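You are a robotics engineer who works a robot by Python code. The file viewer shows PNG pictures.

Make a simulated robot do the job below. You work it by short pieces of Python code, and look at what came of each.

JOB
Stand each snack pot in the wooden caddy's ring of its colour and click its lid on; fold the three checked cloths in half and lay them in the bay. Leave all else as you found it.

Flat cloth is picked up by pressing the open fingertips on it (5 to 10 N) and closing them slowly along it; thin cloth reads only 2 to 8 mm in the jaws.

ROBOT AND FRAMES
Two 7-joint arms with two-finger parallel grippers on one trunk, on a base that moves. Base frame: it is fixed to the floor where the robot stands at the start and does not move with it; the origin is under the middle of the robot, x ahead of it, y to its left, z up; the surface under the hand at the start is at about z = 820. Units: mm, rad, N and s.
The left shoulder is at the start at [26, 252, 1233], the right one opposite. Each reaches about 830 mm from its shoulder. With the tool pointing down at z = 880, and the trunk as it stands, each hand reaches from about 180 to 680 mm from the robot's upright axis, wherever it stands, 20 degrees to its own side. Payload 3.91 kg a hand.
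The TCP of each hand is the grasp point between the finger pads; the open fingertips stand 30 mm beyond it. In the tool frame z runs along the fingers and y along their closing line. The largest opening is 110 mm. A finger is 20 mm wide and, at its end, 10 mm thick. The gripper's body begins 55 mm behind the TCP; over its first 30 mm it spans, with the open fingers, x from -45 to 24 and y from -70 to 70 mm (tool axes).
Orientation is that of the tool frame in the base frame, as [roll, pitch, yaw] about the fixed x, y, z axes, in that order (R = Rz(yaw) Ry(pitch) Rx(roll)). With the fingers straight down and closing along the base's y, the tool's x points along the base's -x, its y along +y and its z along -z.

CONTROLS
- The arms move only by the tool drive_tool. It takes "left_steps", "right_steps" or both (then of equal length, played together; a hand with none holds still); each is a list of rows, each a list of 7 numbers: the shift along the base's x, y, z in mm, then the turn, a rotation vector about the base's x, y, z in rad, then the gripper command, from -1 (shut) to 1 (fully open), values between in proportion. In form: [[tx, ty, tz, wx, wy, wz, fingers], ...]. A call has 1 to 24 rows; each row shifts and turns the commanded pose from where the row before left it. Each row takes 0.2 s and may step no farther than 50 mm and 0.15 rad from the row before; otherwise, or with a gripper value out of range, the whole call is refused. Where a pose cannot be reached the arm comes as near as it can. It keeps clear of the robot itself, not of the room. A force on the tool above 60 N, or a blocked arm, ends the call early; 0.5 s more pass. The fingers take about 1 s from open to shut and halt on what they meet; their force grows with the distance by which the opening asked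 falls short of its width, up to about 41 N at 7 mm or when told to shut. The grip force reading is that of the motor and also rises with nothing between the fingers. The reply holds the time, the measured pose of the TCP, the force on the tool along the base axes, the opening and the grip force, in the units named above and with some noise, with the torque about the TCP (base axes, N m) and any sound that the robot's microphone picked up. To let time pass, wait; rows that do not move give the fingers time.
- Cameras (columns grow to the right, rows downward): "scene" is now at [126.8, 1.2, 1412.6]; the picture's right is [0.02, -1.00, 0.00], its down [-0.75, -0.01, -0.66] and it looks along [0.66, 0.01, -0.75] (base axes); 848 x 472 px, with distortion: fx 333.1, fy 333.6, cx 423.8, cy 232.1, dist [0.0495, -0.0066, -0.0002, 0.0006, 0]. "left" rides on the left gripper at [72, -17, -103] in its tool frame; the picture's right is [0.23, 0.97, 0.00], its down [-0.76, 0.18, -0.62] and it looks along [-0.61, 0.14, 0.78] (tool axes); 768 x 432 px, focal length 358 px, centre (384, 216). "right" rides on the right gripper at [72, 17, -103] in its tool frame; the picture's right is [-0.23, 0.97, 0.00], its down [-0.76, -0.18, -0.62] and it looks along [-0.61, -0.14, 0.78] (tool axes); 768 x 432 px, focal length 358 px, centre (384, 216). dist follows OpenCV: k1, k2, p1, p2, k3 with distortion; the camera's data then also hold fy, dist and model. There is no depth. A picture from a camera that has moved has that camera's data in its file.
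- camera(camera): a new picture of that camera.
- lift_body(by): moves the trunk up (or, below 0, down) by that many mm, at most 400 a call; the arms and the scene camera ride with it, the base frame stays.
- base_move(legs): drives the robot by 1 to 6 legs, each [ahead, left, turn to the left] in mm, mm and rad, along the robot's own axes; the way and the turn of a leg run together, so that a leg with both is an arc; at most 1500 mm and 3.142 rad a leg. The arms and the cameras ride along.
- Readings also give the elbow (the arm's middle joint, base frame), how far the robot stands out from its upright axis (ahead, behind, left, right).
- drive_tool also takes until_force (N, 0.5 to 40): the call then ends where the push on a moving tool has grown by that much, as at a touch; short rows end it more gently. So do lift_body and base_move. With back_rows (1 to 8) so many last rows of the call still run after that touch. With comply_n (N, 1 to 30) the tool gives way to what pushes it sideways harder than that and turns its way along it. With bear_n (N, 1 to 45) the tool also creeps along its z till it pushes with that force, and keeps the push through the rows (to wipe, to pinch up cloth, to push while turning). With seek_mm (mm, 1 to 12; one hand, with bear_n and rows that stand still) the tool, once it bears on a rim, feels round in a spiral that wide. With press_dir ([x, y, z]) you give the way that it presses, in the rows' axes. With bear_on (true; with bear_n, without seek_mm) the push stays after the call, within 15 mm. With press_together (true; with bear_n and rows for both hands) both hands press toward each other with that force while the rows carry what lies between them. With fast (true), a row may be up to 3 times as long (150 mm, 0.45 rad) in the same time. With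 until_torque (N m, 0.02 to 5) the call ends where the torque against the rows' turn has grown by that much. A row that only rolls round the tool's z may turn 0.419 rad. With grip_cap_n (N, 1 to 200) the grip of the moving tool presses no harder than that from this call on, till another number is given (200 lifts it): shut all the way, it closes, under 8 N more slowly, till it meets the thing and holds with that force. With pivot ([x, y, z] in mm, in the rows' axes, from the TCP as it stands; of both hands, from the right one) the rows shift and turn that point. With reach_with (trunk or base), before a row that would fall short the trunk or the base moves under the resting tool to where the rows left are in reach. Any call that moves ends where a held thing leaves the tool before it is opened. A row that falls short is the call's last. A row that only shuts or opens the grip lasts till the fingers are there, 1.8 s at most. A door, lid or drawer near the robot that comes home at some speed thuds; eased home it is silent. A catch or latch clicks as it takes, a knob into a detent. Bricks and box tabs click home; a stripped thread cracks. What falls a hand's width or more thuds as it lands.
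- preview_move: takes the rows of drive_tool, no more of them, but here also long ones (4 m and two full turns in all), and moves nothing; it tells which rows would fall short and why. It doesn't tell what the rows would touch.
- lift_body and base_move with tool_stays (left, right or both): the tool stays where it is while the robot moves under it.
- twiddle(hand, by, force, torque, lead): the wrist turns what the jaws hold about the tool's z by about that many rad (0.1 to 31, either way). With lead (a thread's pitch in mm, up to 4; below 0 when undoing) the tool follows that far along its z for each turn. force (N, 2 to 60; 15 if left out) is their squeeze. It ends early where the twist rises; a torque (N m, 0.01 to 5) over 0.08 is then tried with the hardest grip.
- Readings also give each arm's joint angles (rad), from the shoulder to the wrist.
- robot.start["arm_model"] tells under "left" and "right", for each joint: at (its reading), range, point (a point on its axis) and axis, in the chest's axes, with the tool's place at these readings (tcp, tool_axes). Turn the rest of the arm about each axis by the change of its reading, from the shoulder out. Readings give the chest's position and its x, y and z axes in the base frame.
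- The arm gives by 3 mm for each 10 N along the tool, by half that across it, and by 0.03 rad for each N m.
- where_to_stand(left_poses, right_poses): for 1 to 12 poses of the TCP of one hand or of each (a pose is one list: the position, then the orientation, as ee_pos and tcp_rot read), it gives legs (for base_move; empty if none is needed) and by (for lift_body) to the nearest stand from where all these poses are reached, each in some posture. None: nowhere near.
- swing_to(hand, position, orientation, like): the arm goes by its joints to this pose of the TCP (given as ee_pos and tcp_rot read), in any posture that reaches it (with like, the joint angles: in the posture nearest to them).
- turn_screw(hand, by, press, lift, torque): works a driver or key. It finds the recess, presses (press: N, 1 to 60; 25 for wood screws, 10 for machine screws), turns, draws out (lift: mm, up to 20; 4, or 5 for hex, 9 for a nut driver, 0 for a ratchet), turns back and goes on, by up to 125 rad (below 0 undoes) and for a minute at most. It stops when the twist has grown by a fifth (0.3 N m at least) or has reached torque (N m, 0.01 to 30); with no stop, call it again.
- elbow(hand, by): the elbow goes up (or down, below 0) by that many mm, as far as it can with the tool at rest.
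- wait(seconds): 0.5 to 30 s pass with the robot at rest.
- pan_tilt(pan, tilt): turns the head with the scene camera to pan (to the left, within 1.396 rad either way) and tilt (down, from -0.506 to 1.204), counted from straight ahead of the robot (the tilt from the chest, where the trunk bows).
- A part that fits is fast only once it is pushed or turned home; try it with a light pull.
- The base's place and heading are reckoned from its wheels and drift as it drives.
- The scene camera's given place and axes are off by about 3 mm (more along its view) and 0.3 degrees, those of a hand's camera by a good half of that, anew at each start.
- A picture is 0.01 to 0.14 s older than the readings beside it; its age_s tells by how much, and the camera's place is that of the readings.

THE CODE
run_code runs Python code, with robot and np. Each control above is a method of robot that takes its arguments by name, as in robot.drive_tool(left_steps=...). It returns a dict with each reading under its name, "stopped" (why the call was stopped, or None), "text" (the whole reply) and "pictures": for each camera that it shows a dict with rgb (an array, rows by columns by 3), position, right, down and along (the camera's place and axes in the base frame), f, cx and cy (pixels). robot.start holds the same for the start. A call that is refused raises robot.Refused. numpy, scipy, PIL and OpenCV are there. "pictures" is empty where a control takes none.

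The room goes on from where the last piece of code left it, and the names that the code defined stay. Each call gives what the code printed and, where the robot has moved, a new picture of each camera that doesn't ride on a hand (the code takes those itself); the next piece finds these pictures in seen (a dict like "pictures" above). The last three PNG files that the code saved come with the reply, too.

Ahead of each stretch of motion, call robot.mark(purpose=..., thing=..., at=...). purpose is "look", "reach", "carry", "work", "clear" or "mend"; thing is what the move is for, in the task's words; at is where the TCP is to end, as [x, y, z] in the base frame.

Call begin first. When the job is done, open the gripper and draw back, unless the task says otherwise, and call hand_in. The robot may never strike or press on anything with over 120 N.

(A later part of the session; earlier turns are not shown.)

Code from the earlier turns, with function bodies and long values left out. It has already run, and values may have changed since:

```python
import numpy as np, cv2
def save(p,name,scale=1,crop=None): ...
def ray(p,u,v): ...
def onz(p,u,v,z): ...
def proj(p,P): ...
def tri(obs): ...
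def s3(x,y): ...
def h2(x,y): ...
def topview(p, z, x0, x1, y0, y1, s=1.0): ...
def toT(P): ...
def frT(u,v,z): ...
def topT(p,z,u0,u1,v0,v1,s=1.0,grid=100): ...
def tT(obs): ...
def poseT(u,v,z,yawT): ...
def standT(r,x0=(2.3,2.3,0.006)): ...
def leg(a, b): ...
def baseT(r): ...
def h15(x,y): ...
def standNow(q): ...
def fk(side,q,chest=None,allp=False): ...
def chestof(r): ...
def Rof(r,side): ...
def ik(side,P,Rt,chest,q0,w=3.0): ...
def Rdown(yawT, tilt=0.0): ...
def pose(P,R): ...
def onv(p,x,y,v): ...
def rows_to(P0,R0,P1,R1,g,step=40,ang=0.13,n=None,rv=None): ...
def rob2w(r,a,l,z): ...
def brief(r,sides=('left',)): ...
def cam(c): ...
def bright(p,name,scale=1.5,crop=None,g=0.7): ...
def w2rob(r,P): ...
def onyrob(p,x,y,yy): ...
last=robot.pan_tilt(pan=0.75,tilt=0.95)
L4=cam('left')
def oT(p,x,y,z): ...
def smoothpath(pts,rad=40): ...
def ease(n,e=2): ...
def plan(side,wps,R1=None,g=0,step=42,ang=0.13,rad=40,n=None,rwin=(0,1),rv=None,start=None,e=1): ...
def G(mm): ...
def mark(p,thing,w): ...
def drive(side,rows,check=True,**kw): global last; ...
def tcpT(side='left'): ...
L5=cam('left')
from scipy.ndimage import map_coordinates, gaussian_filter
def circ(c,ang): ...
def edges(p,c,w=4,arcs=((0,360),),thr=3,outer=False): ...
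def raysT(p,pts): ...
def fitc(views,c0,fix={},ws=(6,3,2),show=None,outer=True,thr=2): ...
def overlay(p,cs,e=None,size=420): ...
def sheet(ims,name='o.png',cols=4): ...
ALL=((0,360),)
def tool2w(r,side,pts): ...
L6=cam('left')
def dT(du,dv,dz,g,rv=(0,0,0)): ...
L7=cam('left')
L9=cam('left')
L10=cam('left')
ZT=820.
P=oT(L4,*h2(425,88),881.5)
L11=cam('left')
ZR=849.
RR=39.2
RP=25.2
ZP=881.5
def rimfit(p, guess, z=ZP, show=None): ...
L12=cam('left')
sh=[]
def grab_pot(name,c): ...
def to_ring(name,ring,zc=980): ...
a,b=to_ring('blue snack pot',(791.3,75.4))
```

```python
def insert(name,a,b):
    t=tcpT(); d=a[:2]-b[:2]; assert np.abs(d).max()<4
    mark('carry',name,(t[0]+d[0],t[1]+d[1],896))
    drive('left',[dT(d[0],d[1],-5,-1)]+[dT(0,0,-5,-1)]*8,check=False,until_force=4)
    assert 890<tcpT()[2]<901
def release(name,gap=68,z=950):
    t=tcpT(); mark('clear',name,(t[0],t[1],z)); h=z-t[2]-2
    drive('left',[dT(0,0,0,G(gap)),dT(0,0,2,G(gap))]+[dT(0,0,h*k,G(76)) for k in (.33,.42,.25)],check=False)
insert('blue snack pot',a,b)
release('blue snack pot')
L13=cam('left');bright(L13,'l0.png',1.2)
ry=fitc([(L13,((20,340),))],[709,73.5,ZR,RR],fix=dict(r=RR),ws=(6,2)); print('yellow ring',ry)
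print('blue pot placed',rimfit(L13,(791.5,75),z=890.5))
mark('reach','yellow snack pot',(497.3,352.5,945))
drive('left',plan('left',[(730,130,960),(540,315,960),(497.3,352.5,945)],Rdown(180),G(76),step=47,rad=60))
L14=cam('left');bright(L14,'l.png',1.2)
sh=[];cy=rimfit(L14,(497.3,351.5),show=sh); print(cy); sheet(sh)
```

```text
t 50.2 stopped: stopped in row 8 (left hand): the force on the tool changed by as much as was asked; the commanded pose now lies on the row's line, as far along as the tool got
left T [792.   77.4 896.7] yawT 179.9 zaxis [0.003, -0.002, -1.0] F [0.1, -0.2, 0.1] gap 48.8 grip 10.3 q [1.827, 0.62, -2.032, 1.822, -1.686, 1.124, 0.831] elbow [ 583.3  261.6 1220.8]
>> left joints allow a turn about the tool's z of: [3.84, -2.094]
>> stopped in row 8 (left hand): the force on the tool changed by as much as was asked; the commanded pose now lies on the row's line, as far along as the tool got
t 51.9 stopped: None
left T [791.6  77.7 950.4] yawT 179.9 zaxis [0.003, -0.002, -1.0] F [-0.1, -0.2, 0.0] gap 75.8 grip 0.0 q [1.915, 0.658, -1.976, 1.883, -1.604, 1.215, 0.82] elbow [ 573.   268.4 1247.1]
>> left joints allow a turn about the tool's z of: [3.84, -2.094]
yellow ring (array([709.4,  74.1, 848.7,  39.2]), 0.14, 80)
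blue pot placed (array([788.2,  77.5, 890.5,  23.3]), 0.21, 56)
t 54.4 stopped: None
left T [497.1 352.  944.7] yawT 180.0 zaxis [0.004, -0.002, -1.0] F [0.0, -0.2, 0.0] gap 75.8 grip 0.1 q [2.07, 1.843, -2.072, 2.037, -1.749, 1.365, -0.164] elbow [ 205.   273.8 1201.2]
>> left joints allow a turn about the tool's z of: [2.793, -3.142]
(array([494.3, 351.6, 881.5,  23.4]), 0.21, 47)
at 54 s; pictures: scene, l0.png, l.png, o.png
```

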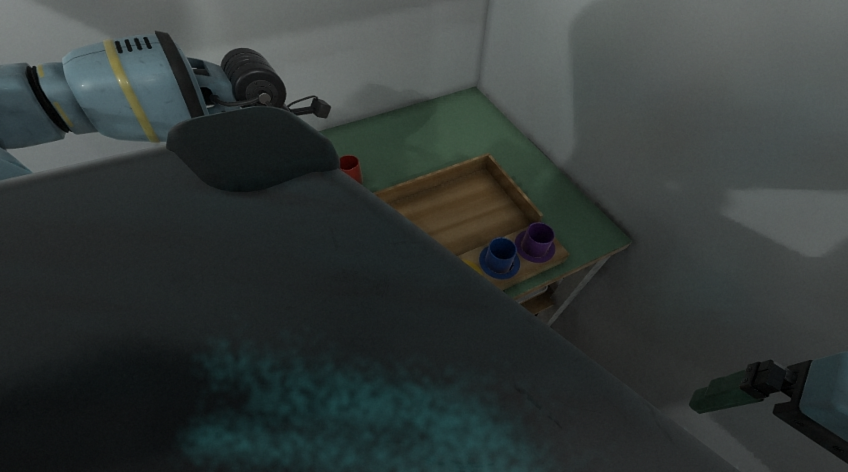

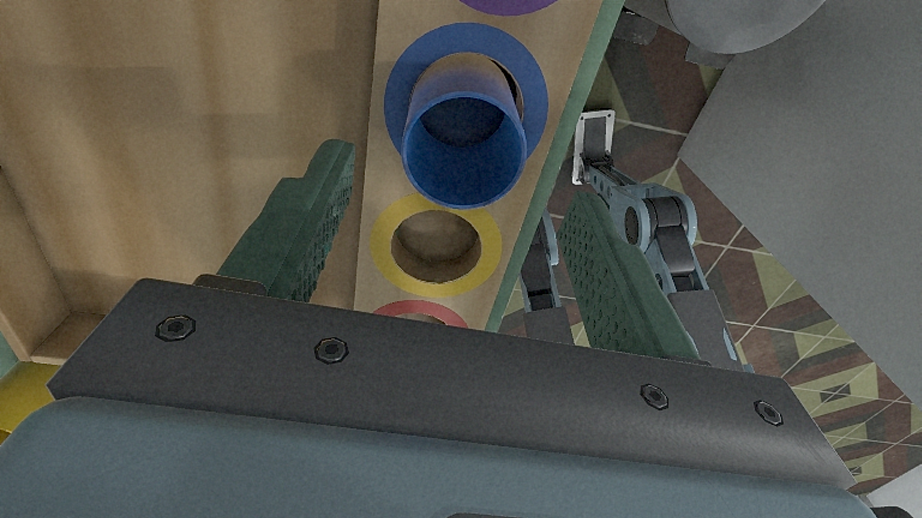

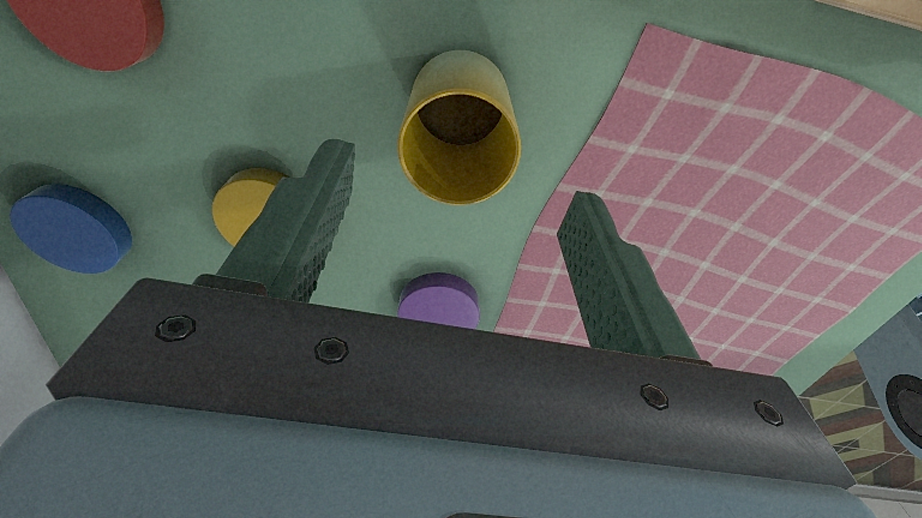

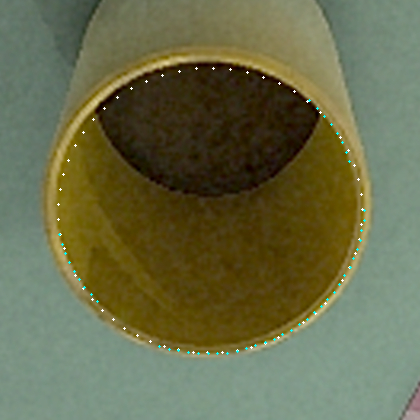

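```python
from scipy.optimize import minimize
def gim(p,s=0.7): return np.stack([gaussian_filter(255*(p['rgb'][...,k]/255.)**.7,s) for k in range(3)],-1)
def ringscore(p,im,c,radii,arcs=ALL,d=0.35):
    ang=np.radians(np.concatenate([np.arange(a,b,3.) for a,b in arcs])); tot=0
    for r in radii:
        vals=[]
        for rr in (r-d,r+d):
            q=proj(p,circ([c[0],c[1],c[2],rr],ang))
            vals.append(np.stack([map_coordinates(im[...,k],[q[:,1],q[:,0]],order=1,mode='nearest') for k in range(3)],1))
        tot+=np.sqrt(np.linalg.norm(vals[0]-vals[1],axis=1)+1).mean()
    return tot
def fit2(p,guess,z,radii=(23.1,25.2),arcs=ALL,span=6,freez=True,show=None):
    im=gim(p); gs=np.arange(-span,span+.1,0.75)
    best=max((ringscore(p,im,(guess[0]+a,guess[1]+b,z),radii,arcs),guess[0]+a,guess[1]+b) for a in gs for b in gs)
    o=toT(p['position']); x0=np.array([best[1],best[2],z])
    def X(x): 
        c=np.array([x[0],x[1],z]); return c+(o-c)/(o[2]-z)*(x[2] if freez else 0)
    s=minimize(lambda x:-ringscore(p,im,X(x),radii,arcs),[x0[0],x0[1],0],method='Nelder-Mead',options=dict(initial_simplex=[[x0[0],x0[1],0],[x0[0]+.5,x0[1],0],[x0[0],x0[1]+.5,0],[x0[0],x0[1],1.5]],xatol=.02,fatol=1e-4))
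    c=X(s.x)
    if show is not None: show.append(overlay(p,[[*c,r] for r in radii]))
    return c,np.array([s.x[0],s.x[1],z])
sh=[]
cy=fit2(L14,(497,351.5),ZP,show=sh);print(cy)
print(fit2(L13,(791,75),890.5,show=sh),fit2(L11,(874,76.5),890.5,show=sh),fit2(L12,(311,444),ZP,show=sh))
sheet(sh,'o2.png')
assert abs(cy[1][0]-496)<2.5
grab_pot('yellow snack pot',cy[1])
a,b=to_ring('yellow snack pot',(709.6,74.0))
```

```text
(array([495.5, 352.5, 881.8]), array([495.4, 352.4, 881.5]))
(array([790.8,  76.5, 891.9]), array([790.2,  76.3, 890.5])) (array([873.7,  76. , 892.4]), array([872.9,  75.8, 890.5])) (array([311.1, 443.7, 880.6]), array([311.4, 443.8, 881.5]))
t 57.4 stopped: None
left T [495.8 353.7 887.4] yawT 180.0 zaxis [0.0, 0.0, -1.0] F [-0.3, 0.1, 0.2] gap 49.2 grip 11.3 q [1.977, 1.763, -2.192, 1.962, -1.791, 1.154, -0.138] elbow [ 223.9  285.5 1208.1]
>> left joints allow a turn about the tool's z of: [2.793, -3.142]
t 60.4 stopped: None
left T [709.   74.4 928.3] yawT 180.0 zaxis [-0.003, 0.007, -1.0] F [-0.1, -0.3, 0.2] gap 49.2 grip 11.8 q [1.845, 0.82, -1.995, 2.164, -1.789, 1.234, 0.984] elbow [ 525.4  296.  1227.9]
>> left joints allow a turn about the tool's z of: [4.014, -2.094]
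ring (array([709.7,  73.1, 847.2,  39.2]), 0.06, 35) pot (array([708.6,  73.7, 862.3,  25.2]), 0.04, 30)
at 60 s; pictures: scene, o2.png, o.png, l.png
```

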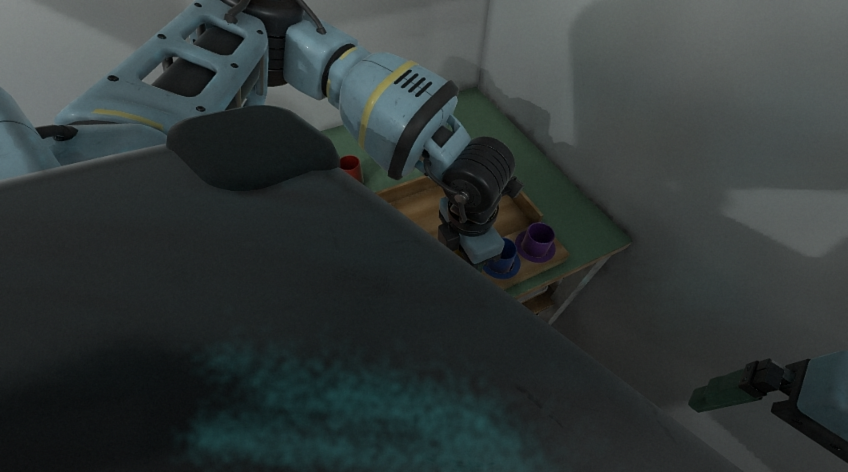

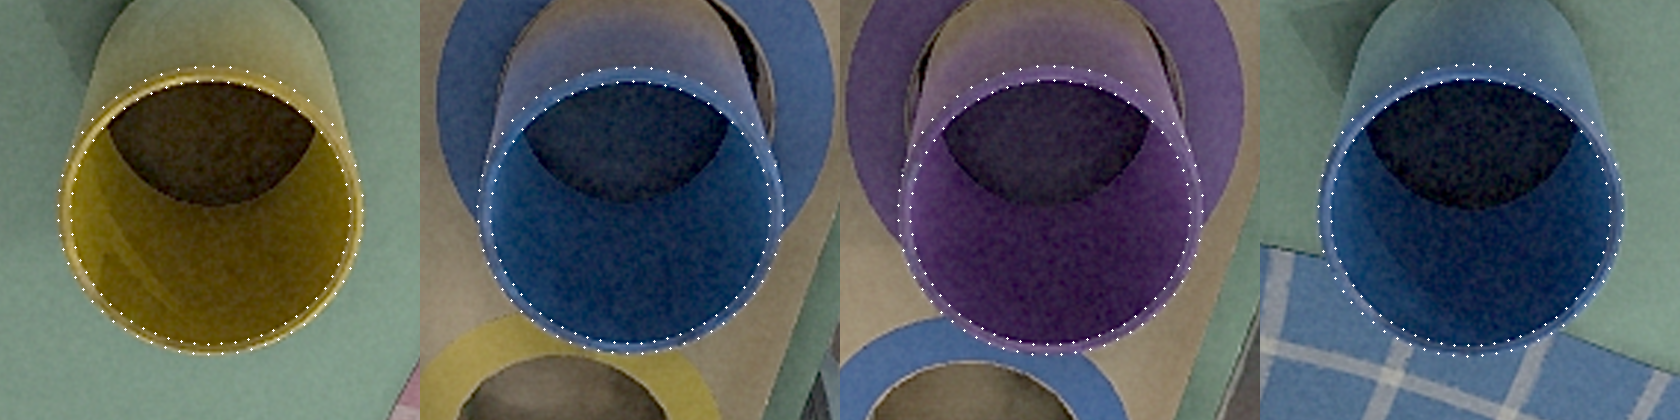

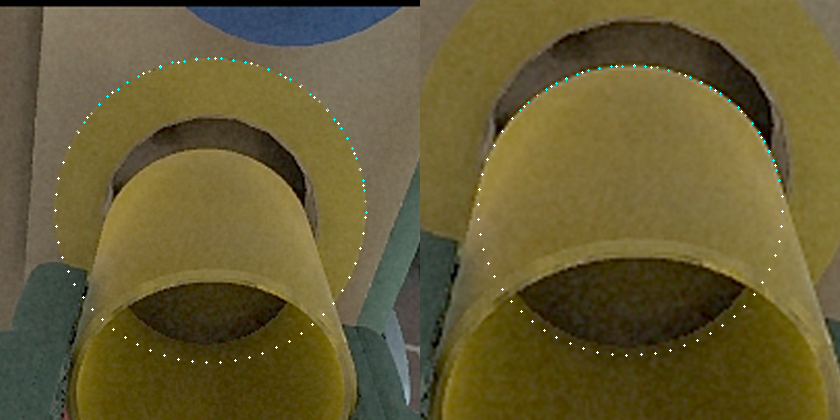

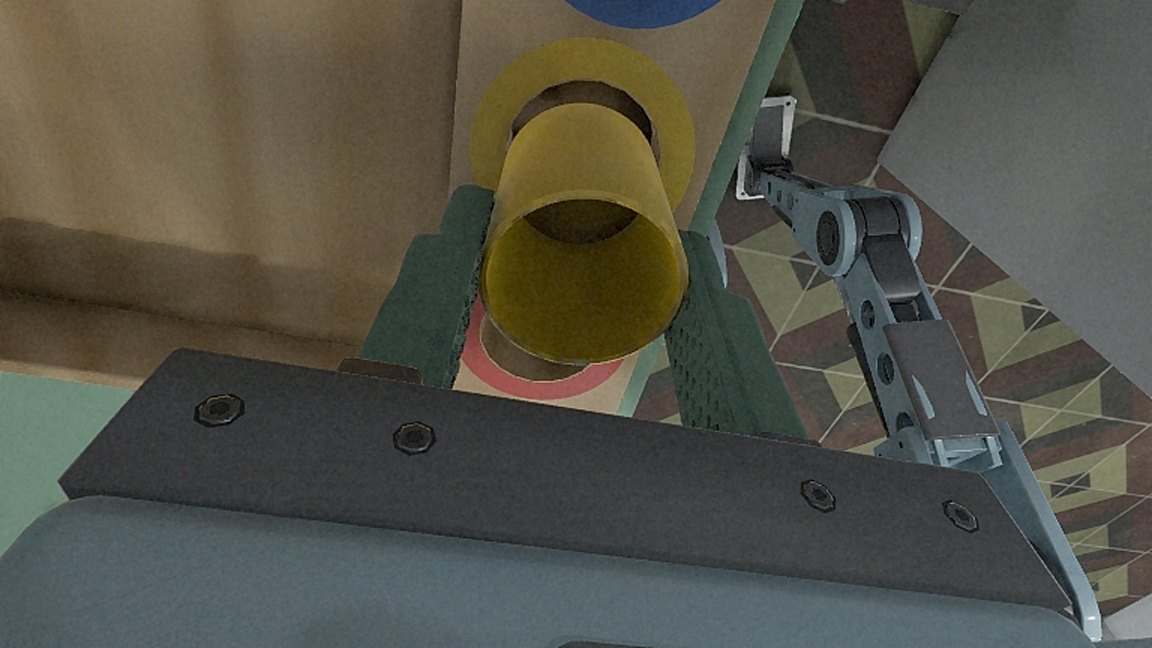

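```python
insert('yellow snack pot',a,b)
release('yellow snack pot')
L15=cam('left');bright(L15,'l0.png',1.2)
rr=fitc([(L15,((20,340),))],[627.5,72,ZR,RR],fix=dict(r=RR),ws=(6,2)); print('red ring',rr)
print('yellow pot placed',fit2(L15,(709.5,73.5),891.5))
mark('reach','red snack pot',(600,417,945))
drive('left',plan('left',[(690,130,958),(615,370,958),(600,417,945)],Rdown(180),G(76),step=47,rad=60))
L16=cam('left');bright(L16,'l.png',1.2)
sh=[];cr=fit2(L16,(600,416),ZP,show=sh); print(cr); sheet(sh)
```

```text
t 62.6 stopped: stopped in row 8 (left hand): the force on the tool changed by as much as was asked; the commanded pose now lies on the row's line, as far along as the tool got
left T [710.5  73.8 895.8] yawT 180.0 zaxis [-0.002, 0.007, -1.0] F [-0.4, -0.4, -0.3] gap 49.2 grip 11.2 q [1.772, 0.798, -2.014, 2.117, -1.862, 1.194, 0.991] elbow [ 532.3  292.2 1209. ]
>> left joints allow a turn about the tool's z of: [4.014, -2.094]
>> stopped in row 8 (left hand): the force on the tool changed by as much as was asked; the commanded pose now lies on the row's line, as far along as the tool got
t 64.2 stopped: None
left T [710.3  74.  950.5] yawT 180.0 zaxis [-0.002, 0.007, -1.0] F [-0.6, 0.0, -0.2] gap 76.2 grip 0.2 q [1.866, 0.838, -1.944, 2.185, -1.744, 1.285, 0.974] elbow [ 521.3  298.5 1234. ]
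>> left joints allow a turn about the tool's z of: [4.014, -2.094]
red ring (array([627.2,  72.2, 848.4,  39.2]), 0.13, 79)
yellow pot placed (array([710. ,  73.1, 891.6]), array([709.9,  73. , 891.5]))
t 66.6 stopped: None
left T [599.4 417.4 944.5] yawT 180.0 zaxis [0.002, -0.009, -1.0] F [-0.2, -0.3, 0.3] gap 76.2 grip 0.1 q [1.916, 1.45, -1.976, 1.611, -1.562, 1.264, -0.237] elbow [ 321.5  322.1 1227.1]
>> left joints allow a turn about the tool's z of: [2.793, -3.142]
(array([600.6, 415.5, 882.8]), array([600.1, 415.4, 881.5]))
at 67 s; pictures: scene, l0.png, l.png, o.png
```

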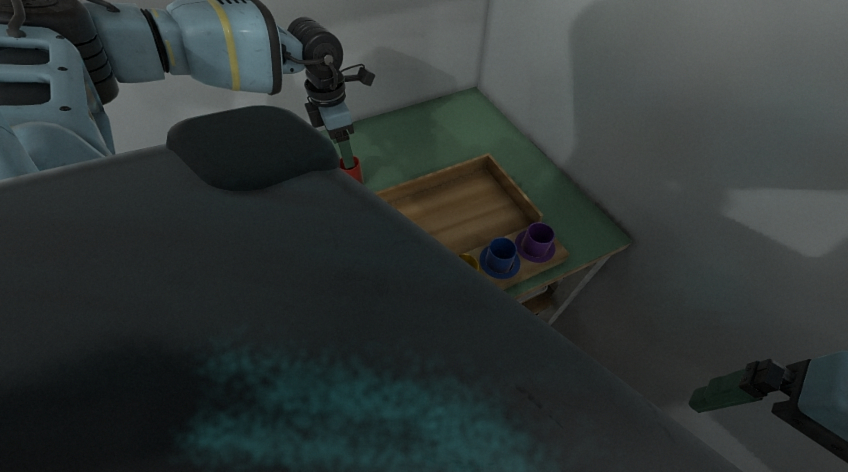

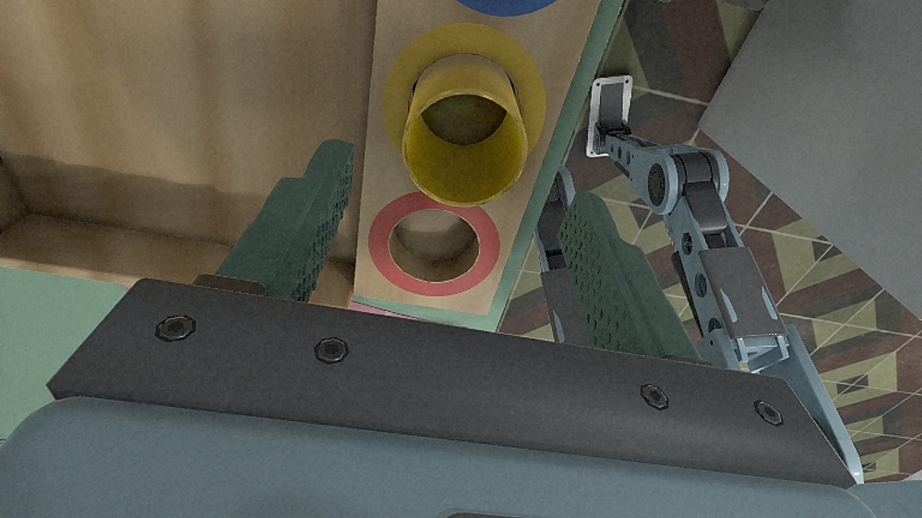

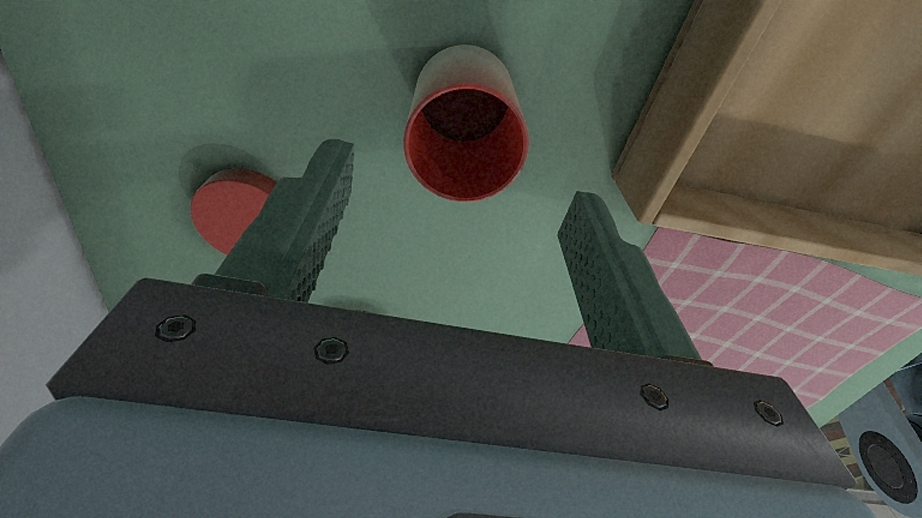

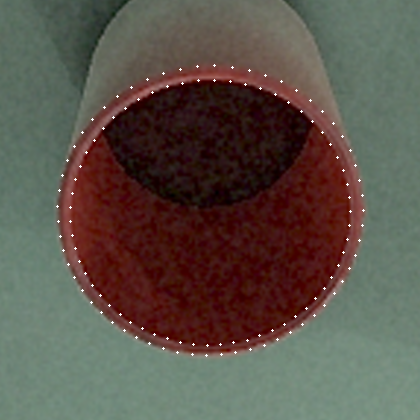

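```python
grab_pot('red snack pot',(600.4,415.5))
a,b=to_ring('red snack pot',(628.2,72.0),zc=970)
```

```text
t 69.5 stopped: None
left T [601.2 416.8 886.9] yawT 180.1 zaxis [-0.003, 0.004, -1.0] F [-0.4, -0.5, 0.0] gap 49.2 grip 9.3 q [1.848, 1.377, -2.089, 1.548, -1.555, 1.087, -0.227] elbow [ 344.   324.7 1220. ]
>> left joints allow a turn about the tool's z of: [2.793, -3.142]
t 72.4 stopped: None
left T [626.9  72.8 928.4] yawT 180.0 zaxis [0.002, 0.004, -1.0] F [-0.4, -0.1, -0.4] gap 49.2 grip 9.9 q [1.813, 1.007, -2.03, 2.435, -1.939, 1.281, 1.091] elbow [ 467.5  317.  1217. ]
>> left joints allow a turn about the tool's z of: [4.189, -1.92]
ring (array([627.6,  71.3, 846.7,  39.2]), 0.04, 35) pot (array([625.9,  71.7, 862.4,  25.6]), 0.07, 30)
at 72 s; pictures: scene, o.png, l.png
```

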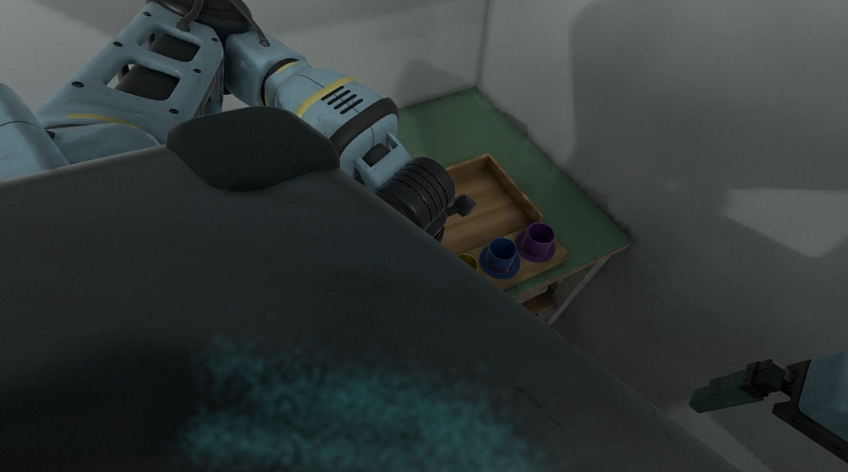

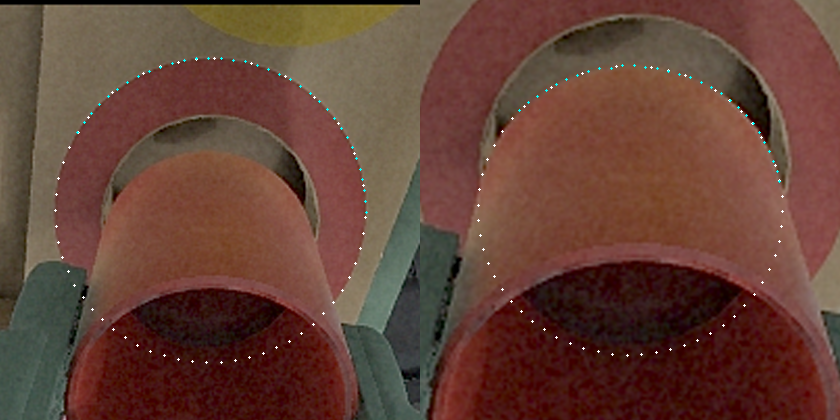

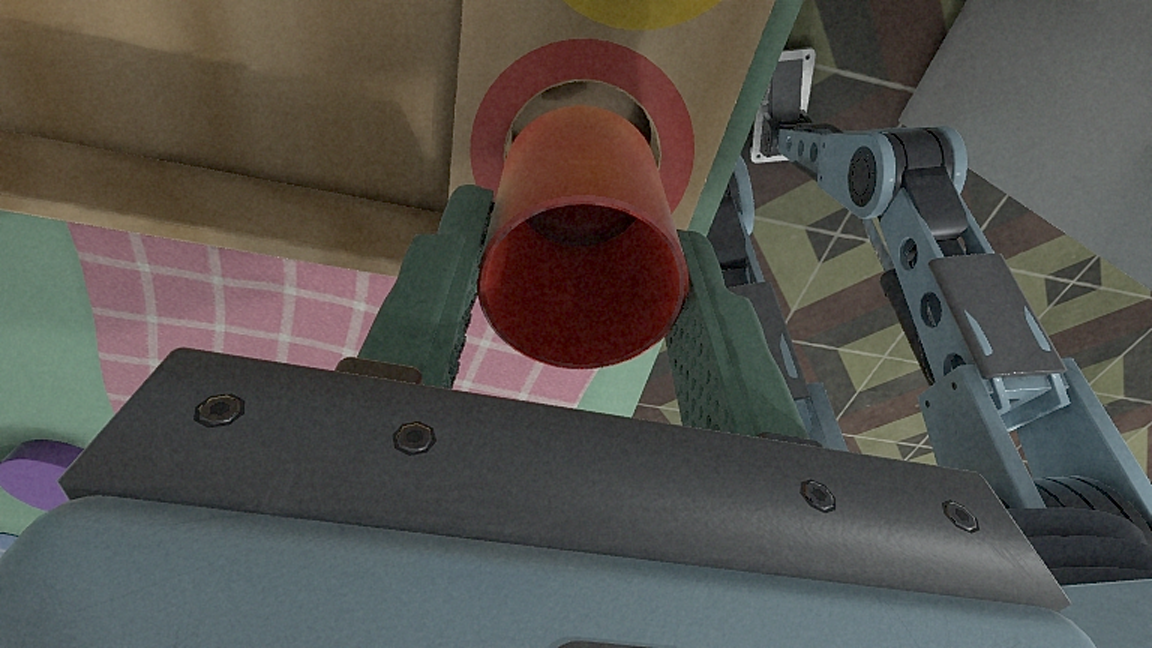

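```python
insert('red snack pot',a,b)
release('red snack pot')
L17=cam('left');bright(L17,'l0.png',1.2)
print('red pot placed',fit2(L17,(628,72),891.5))
pl=fitc([(L12,ALL)],[*oT(L12,*h15(890,87),835),28.7],fix=dict(z=835),ws=(8,4,2)); print(pl)
w=(pl[0][0],pl[0][1]+1.1)
mark('reach','purple lid',(*w,900))
drive('left',plan('left',[(590,140,955),(*w,935),(*w,900)],Rdown(180),G(84),step=47,rad=60))
L18=cam('left');bright(L18,'l.png',2)
sh=[]
print(fitc([(L18,ALL)],pl[0],fix=dict(z=835),ws=(8,4,2),show=sh))
print(fitc([(L18,ALL),(L12,ALL),(L5,((40,320),))],pl[0],ws=(6,4,2)))
print('bottom',fitc([(L18,((-60,60),))],[*pl[0][:2],820,28.7],fix=dict(z=820),ws=(6,4,2),show=sh))
sheet(sh)
```

```text
t 74.7 stopped: stopped in row 9 (left hand): the force on the tool changed by as much as was asked; the commanded pose now lies on the row's line, as far along as the tool got
left T [629.1  71.8 893.8] yawT 180.0 zaxis [0.002, 0.004, -1.0] F [-0.5, -0.2, -0.3] gap 49.2 grip 9.3 q [1.735, 0.967, -2.073, 2.37, -2.035, 1.223, 1.107] elbow [ 476.5  313.  1201. ]
>> left joints allow a turn about the tool's z of: [4.189, -1.92]
>> stopped in row 9 (left hand): the force on the tool changed by as much as was asked; the commanded pose now lies on the row's line, as far along as the tool got
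t 76.3 stopped: None
left T [628.7  72.3 951.2] yawT 180.0 zaxis [0.002, 0.004, -1.0] F [-0.2, -0.4, 0.1] gap 76.2 grip 0.1 q [1.847, 1.019, -1.984, 2.456, -1.869, 1.318, 1.079] elbow [ 463.7  318.6 1227.1]
>> left joints allow a turn about the tool's z of: [4.189, -1.92]
red pot placed (array([627.7,  70.4, 891.1]), array([627.9,  70.5, 891.5]))
(array([351.2, 333. , 835. ,  28.6]), 0.06, 90)
t 78.8 stopped: None
left T [351.3 334.2 898.8] yawT 180.0 zaxis [0.002, -0.007, -1.0] F [0.0, 0.0, 0.2] gap 84.2 grip 0.1 q [1.857, 2.218, -2.066, 2.096, -1.831, 1.19, -0.459] elbow [ 111.3  184.6 1210.9]
>> left joints allow a turn about the tool's z of: [2.618, -3.665]
(array([351.8, 332.7, 835. ,  28.4]), 0.09, 87)
(array([351.4, 332.7, 834.4,  28.6]), 0.17, 247)
bottom (array([351.5, 332.7, 820. ,  28.7]), 0.07, 30)
at 79 s; pictures: scene, l0.png, l.png, o.png
```

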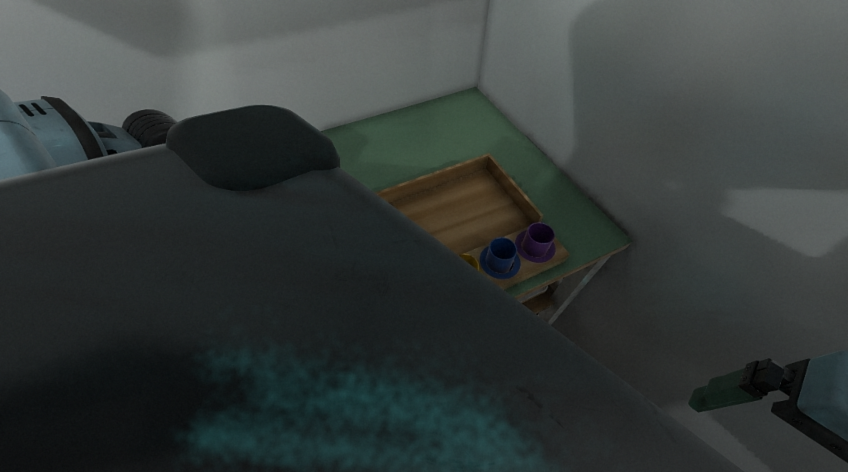

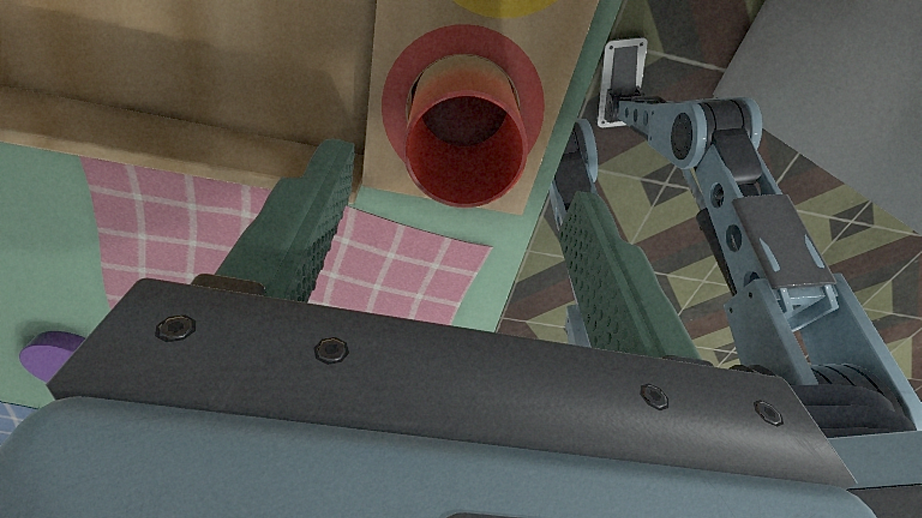

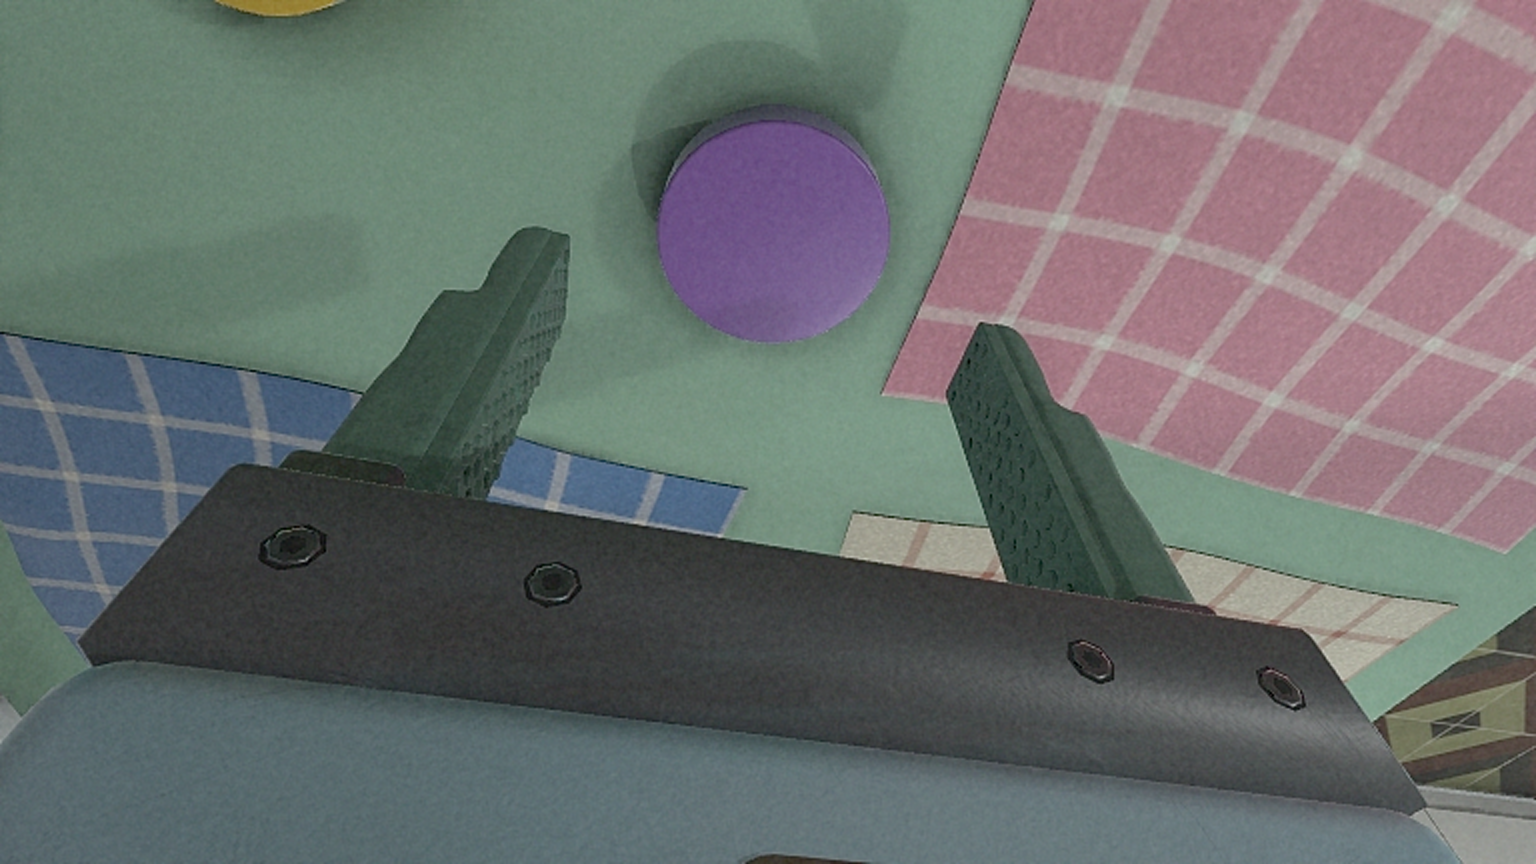

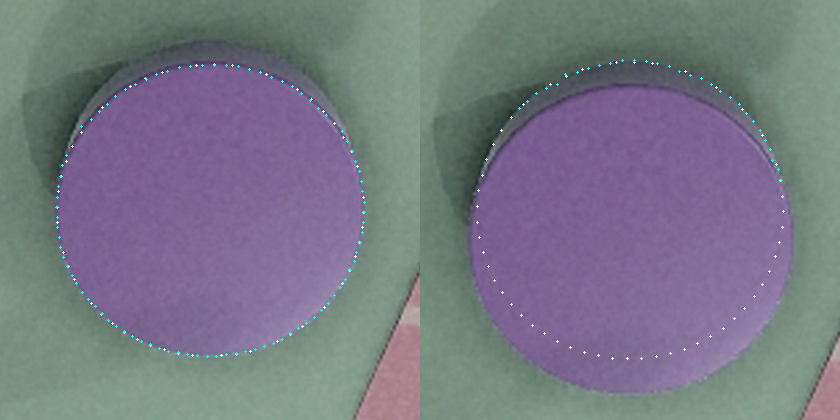

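```python
RL=28.6
def grab_lid(name,c,z=853.5):
    mark('reach',name,(c[0],c[1]+1.1,z))
    rows=plan('left',[(c[0],c[1]+1.1,880),(c[0],c[1]+1.1,z)],Rdown(180),G(70),step=16,rad=8)
    drive('left',rows+[dT(0,0,0,G(68)),dT(0,0,0,-1)],grip_cap_n=28)
    assert 53<last['left_finger_gap']<59 and last['left_grasp_force']>15
def to_pot(name,pot,zh=946):
    t=tcpT(); w=(pot[0],pot[1]+1.1)
    mark('carry',name,(*w,zh))
    drive('left',plan('left',[(t[0],t[1],960),(*w,965),(*w,zh)],Rdown(180),-1,step=47,rad=50,e=2))
    return cam('left')
grab_lid('purple lid',(351.6,332.7))
L19=cam('left'); t=tcpT()
print('in hand',fitc([(L19,((-70,70),(110,250)))],[t[0],t[1]-1.1,834.5,RL],fix=dict(r=RL),ws=(5,3,2)),t)
L20=to_pot('purple lid',(873.7,76.0)); bright(L20,'l.png',2)
```

```text
t 80.8 stopped: None
left T [351.5 334.  854.3] yawT 180.0 zaxis [0.003, 0.004, -1.0] F [-0.2, 0.0, 0.4] gap 56.8 grip 27.2 q [1.897, 2.159, -2.234, 2.026, -1.906, 1.065, -0.424] elbow [ 121.8  198.5 1200.9]
>> left joints allow a turn about the tool's z of: [2.618, -3.665]
in hand (array([351.1, 332.9, 833.3,  28.6]), 0.11, 69) [351.5 334.  854.3]
t 84.6 stopped: None
left T [873.9  77.1 945.9] yawT 180.0 zaxis [-0.005, 0.004, -1.0] F [-0.6, 0.0, 0.2] gap 56.8 grip 27.6 q [1.798, 0.478, -1.831, 1.513, -1.573, 1.307, 0.644] elbow [ 620.4  230.2 1217.9]
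>> left joints allow a turn about the tool's z of: [3.491, -2.269]
at 85 s; pictures: scene, l.png
```

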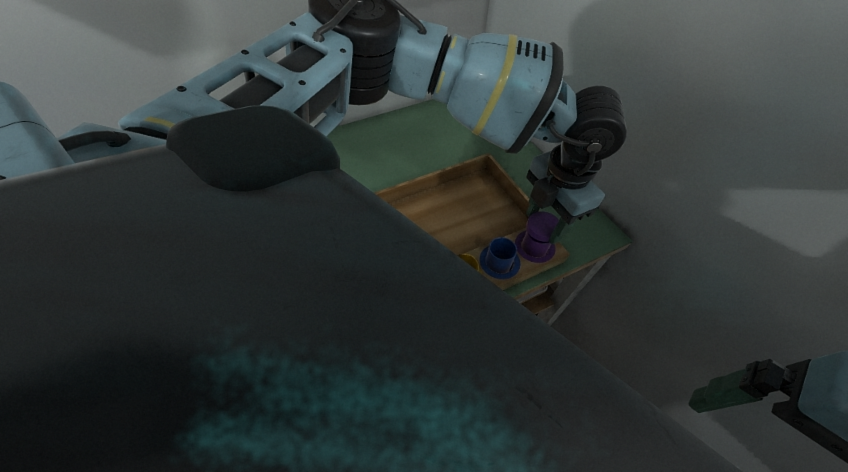

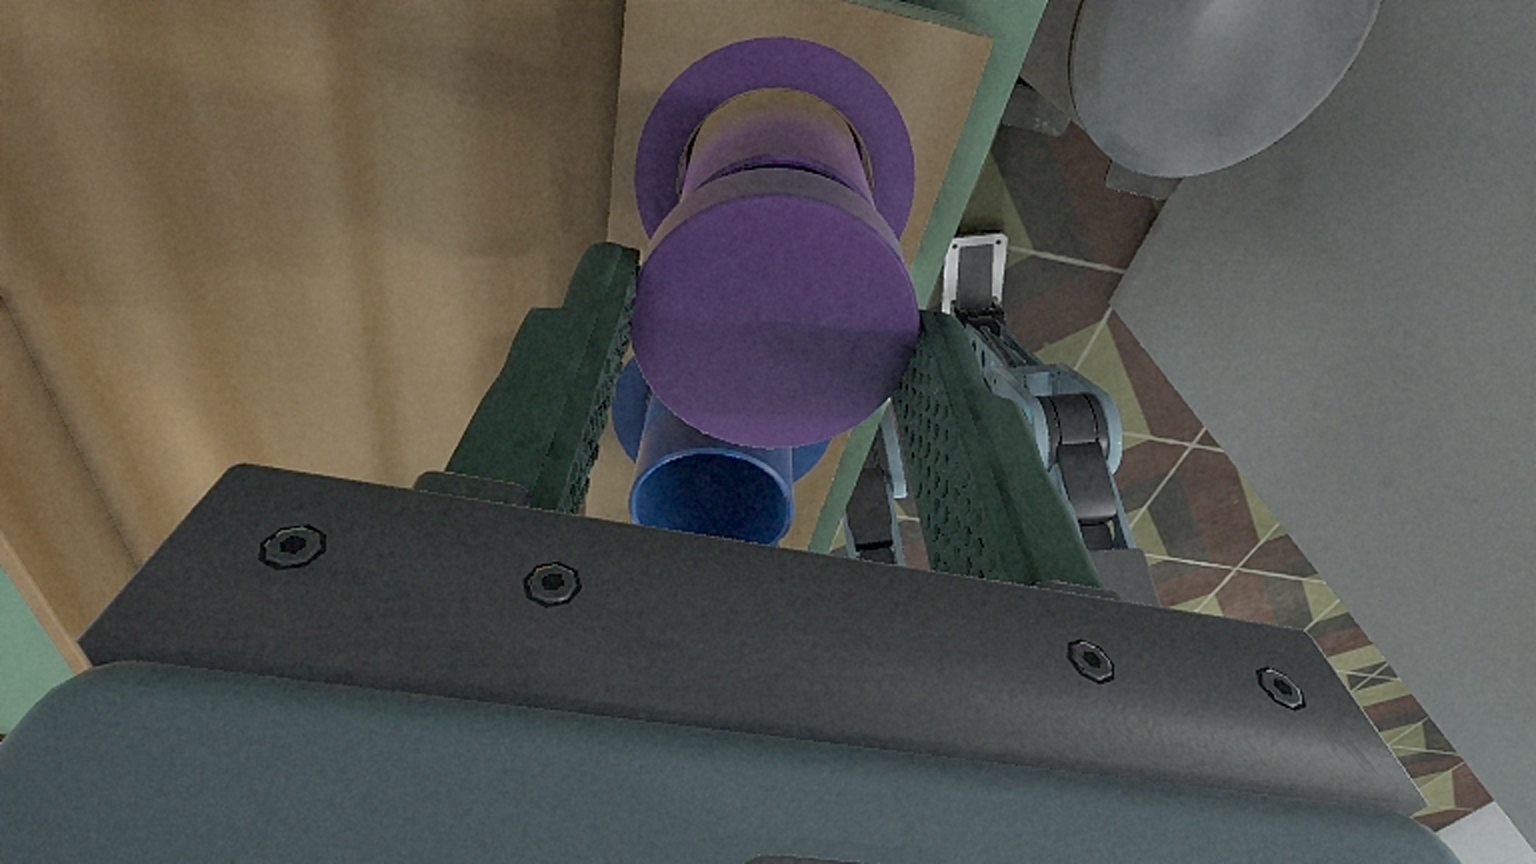

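```python
def lid_align(p,pref,potg,ringg):
    sh=[]; t=tcpT()
    r0=fitc([(pref,((-110,110),))],[*ringg,ZR,RR],fix=dict(r=RR),ws=(6,3,2))[0]
    p0=fit2(pref,potg,891.5)[0]
    r1=fitc([(p,((-95,95),))],[*ringg,ZR,RR],fix=dict(r=RR),ws=(6,3,2),show=sh)[0]
    pot=p0+(r1[:3]-r0[:3])
    lid=fitc([(p,((-70,70),(110,250)))],[t[0],t[1]-1.1,t[2]-20.5,RL],fix=dict(r=RL),ws=(6,3,2),show=sh)
    sh.append(overlay(p,[[*pot,25.2],[*pot,23.1],[lid[0][0],lid[0][1],lid[0][2]-14.5,RL]]))
    sheet(sh); print('ring',r0,r1,'pot',p0,pot,'lid',lid,'tcp',t)
    return pot,lid[0]
pot,lid=lid_align(L20,L11,(874,76),(874,76.5))
```

```text
ring [873.9  76.7 848.4  39.2] [874.   76.3 848.1  39.2] pot [873.7  76.  892.4] [873.8  75.6 892.1] lid (array([874. ,  76.6, 926.2,  28.6]), 0.17, 69) tcp [873.9  77.1 945.9]
at 85 s; pictures: o.png
```

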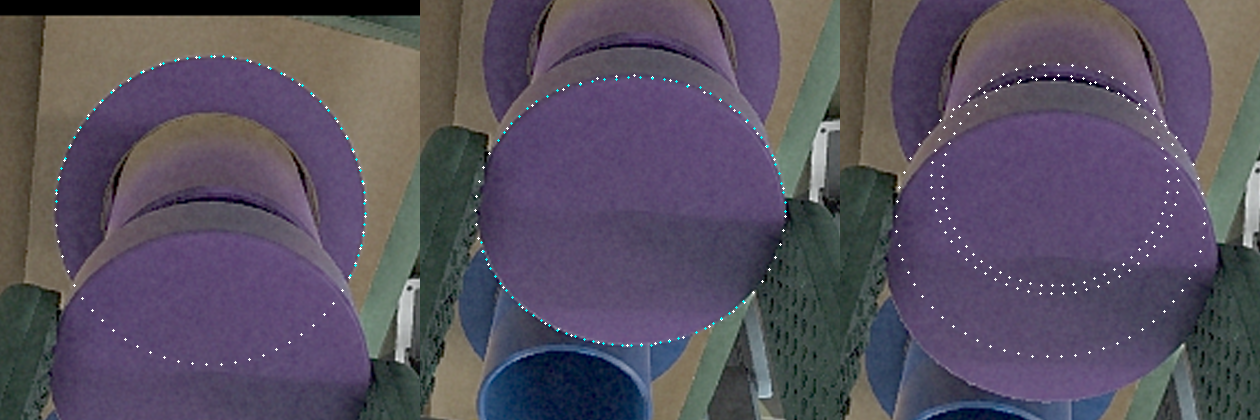

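```python
mark('work','purple lid',(873.7,76.3,913))
drive('left',[dT(-.2,-.8,-5,-1)]+[dT(0,0,-5,-1)]*3+[dT(0,0,-3,-1)]*6,check=False,until_force=8)
L21=cam('left'); bright(L21,'l.png',1.5)
```

```text
t 86.3 stopped: stopped in row 6 (left hand): the force on the tool changed by as much as was asked; the commanded pose now lies on the row's line, as far along as the tool got
left T [874.4  76.4 930.9] yawT 180.0 zaxis [0.0, 0.006, -1.0] F [-0.7, 0.1, 1.1] gap 56.8 grip 27.1 q [1.77, 0.471, -1.838, 1.499, -1.597, 1.285, 0.644] elbow [ 621.2  228.3 1209. ]
>> left joints allow a turn about the tool's z of: [3.491, -2.269]
>> stopped in row 6 (left hand): the force on the tool changed by as much as was asked; the commanded pose now lies on the row's line, as far along as the tool got
at 86 s; pictures: scene, l.png
```

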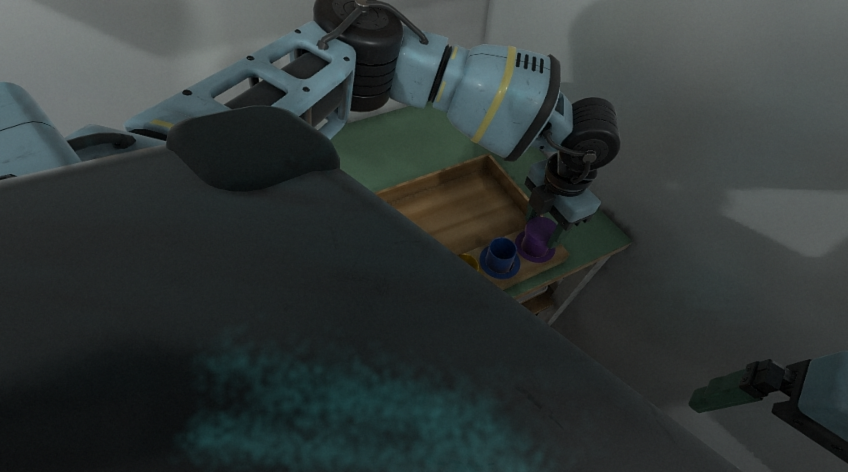

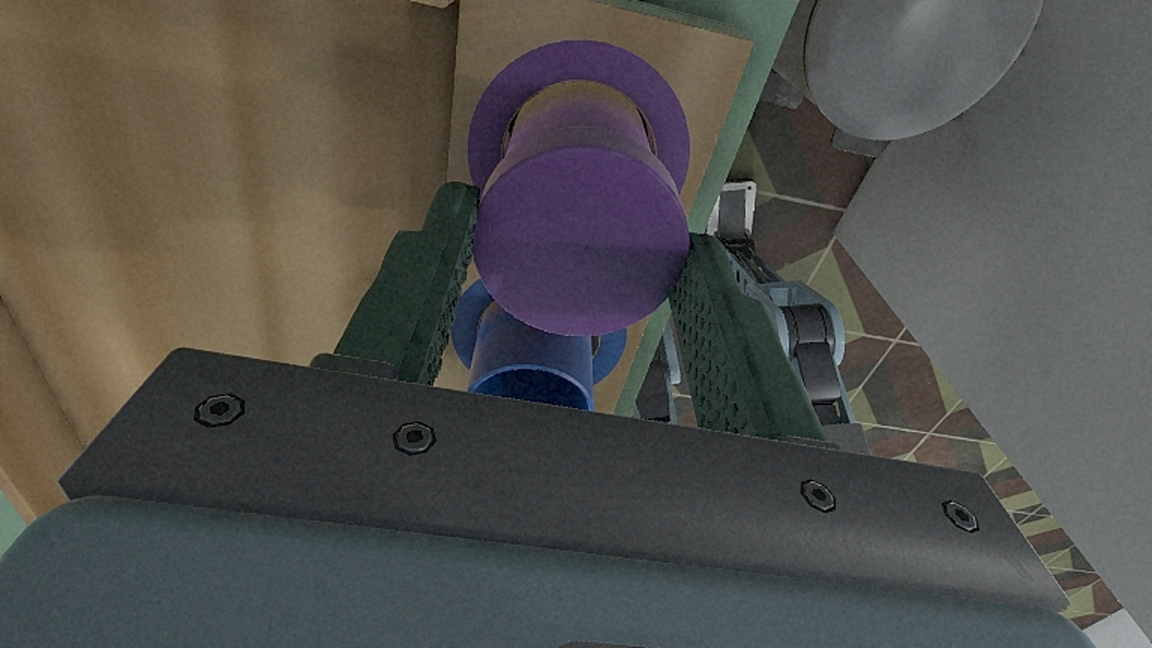

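```python
def fitrim_multi(ps,x0,arcs=ALL):
    ims=[gim(p) for p in ps]
    def f(x): return -sum(ringscore(p,im,(x[0],x[1],x[2]),(x[3],x[3]+x[4]),arcs,d=0.25) for p,im in zip(ps,ims))
    best=None
    for dz in (-4,0,4):
        x=np.array(x0,float); x[2]+=dz; x[0]+=dz*.55; x[3]-=dz*.15
        sim=[x]+[x+np.eye(5)[i]*s for i,s in enumerate((.5,.5,1.5,.3,.2))]
        s=minimize(f,x,method='Nelder-Mead',options=dict(initial_simplex=sim,xatol=.02,fatol=1e-4,maxiter=2000))
        if best is None or s.fun<best.fun: best=s
    return best.x
np.set_printoptions(precision=2,suppress=True)
print('L5,L6',fitrim_multi([L5,L6],[425.5,340,881.5,23.1,2.1]))
print('L10,L11',fitrim_multi([L10,L11],[874,76,892,23.1,2.1]))
for p,g,z in ((L5,(425.5,340),881.5),(L6,(425.5,340),881.5),(L7,(425.4,339.4),881.5),(L10,(874,76.2),891.5),(L11,(873.3,76),891.5)):
    print(fitc([(p,ALL)],[*g,z,23.1],fix=dict(z=z),ws=(1.5,1.2),outer=False),toT(p['position']))
t=tcpT()
print('ring now',fitc([(L21,((-95,95),))],[874,76.5,ZR,RR],fix=dict(r=RR),ws=(6,3,2)))
print('lid now',fitc([(L21,((-70,70),(110,250)))],[t[0],t[1]-1.1,t[2]-20.5,RL],fix=dict(r=RL),ws=(6,3,2)))
bright(L21,'l.png',6,(290,10,490,240)); bright(L20,'l0.png',6,(290,10,490,240))
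Sx=cam('scene'); bright(Sx,'s.png',10,(470,190,590,290))
```

```text
L5,L6 [425.73 340.27 881.95  23.17   2.03]
L10,L11 [872.97  75.6  890.43  23.58   2.12]
(array([425.41, 340.15, 881.5 ,  23.12]), 0.05, 89) [ 511.01  355.65 1083.2 ]
(array([425.32, 340.18, 881.5 ,  23.35]), 0.1, 90) [500.19 357.15 992.1 ]
(array([425.05, 339.07, 881.5 ,  23.41]), 0.15, 90) [497.55 357.29 990.  ]
(array([873.68,  75.67, 891.5 ,  23.47]), 0.12, 87) [946.04  94.39 999.6 ]
(array([873.31,  75.94, 891.5 ,  23.21]), 0.06, 89) [ 945.43   95.11 1057.9 ]
ring now (array([874.06,  76.26, 848.33,  39.2 ]), 0.04, 48)
lid now (array([874.47,  75.79, 910.8 ,  28.6 ]), 0.16, 70)
at 86 s; pictures: l.png, l0.png, s.png
```

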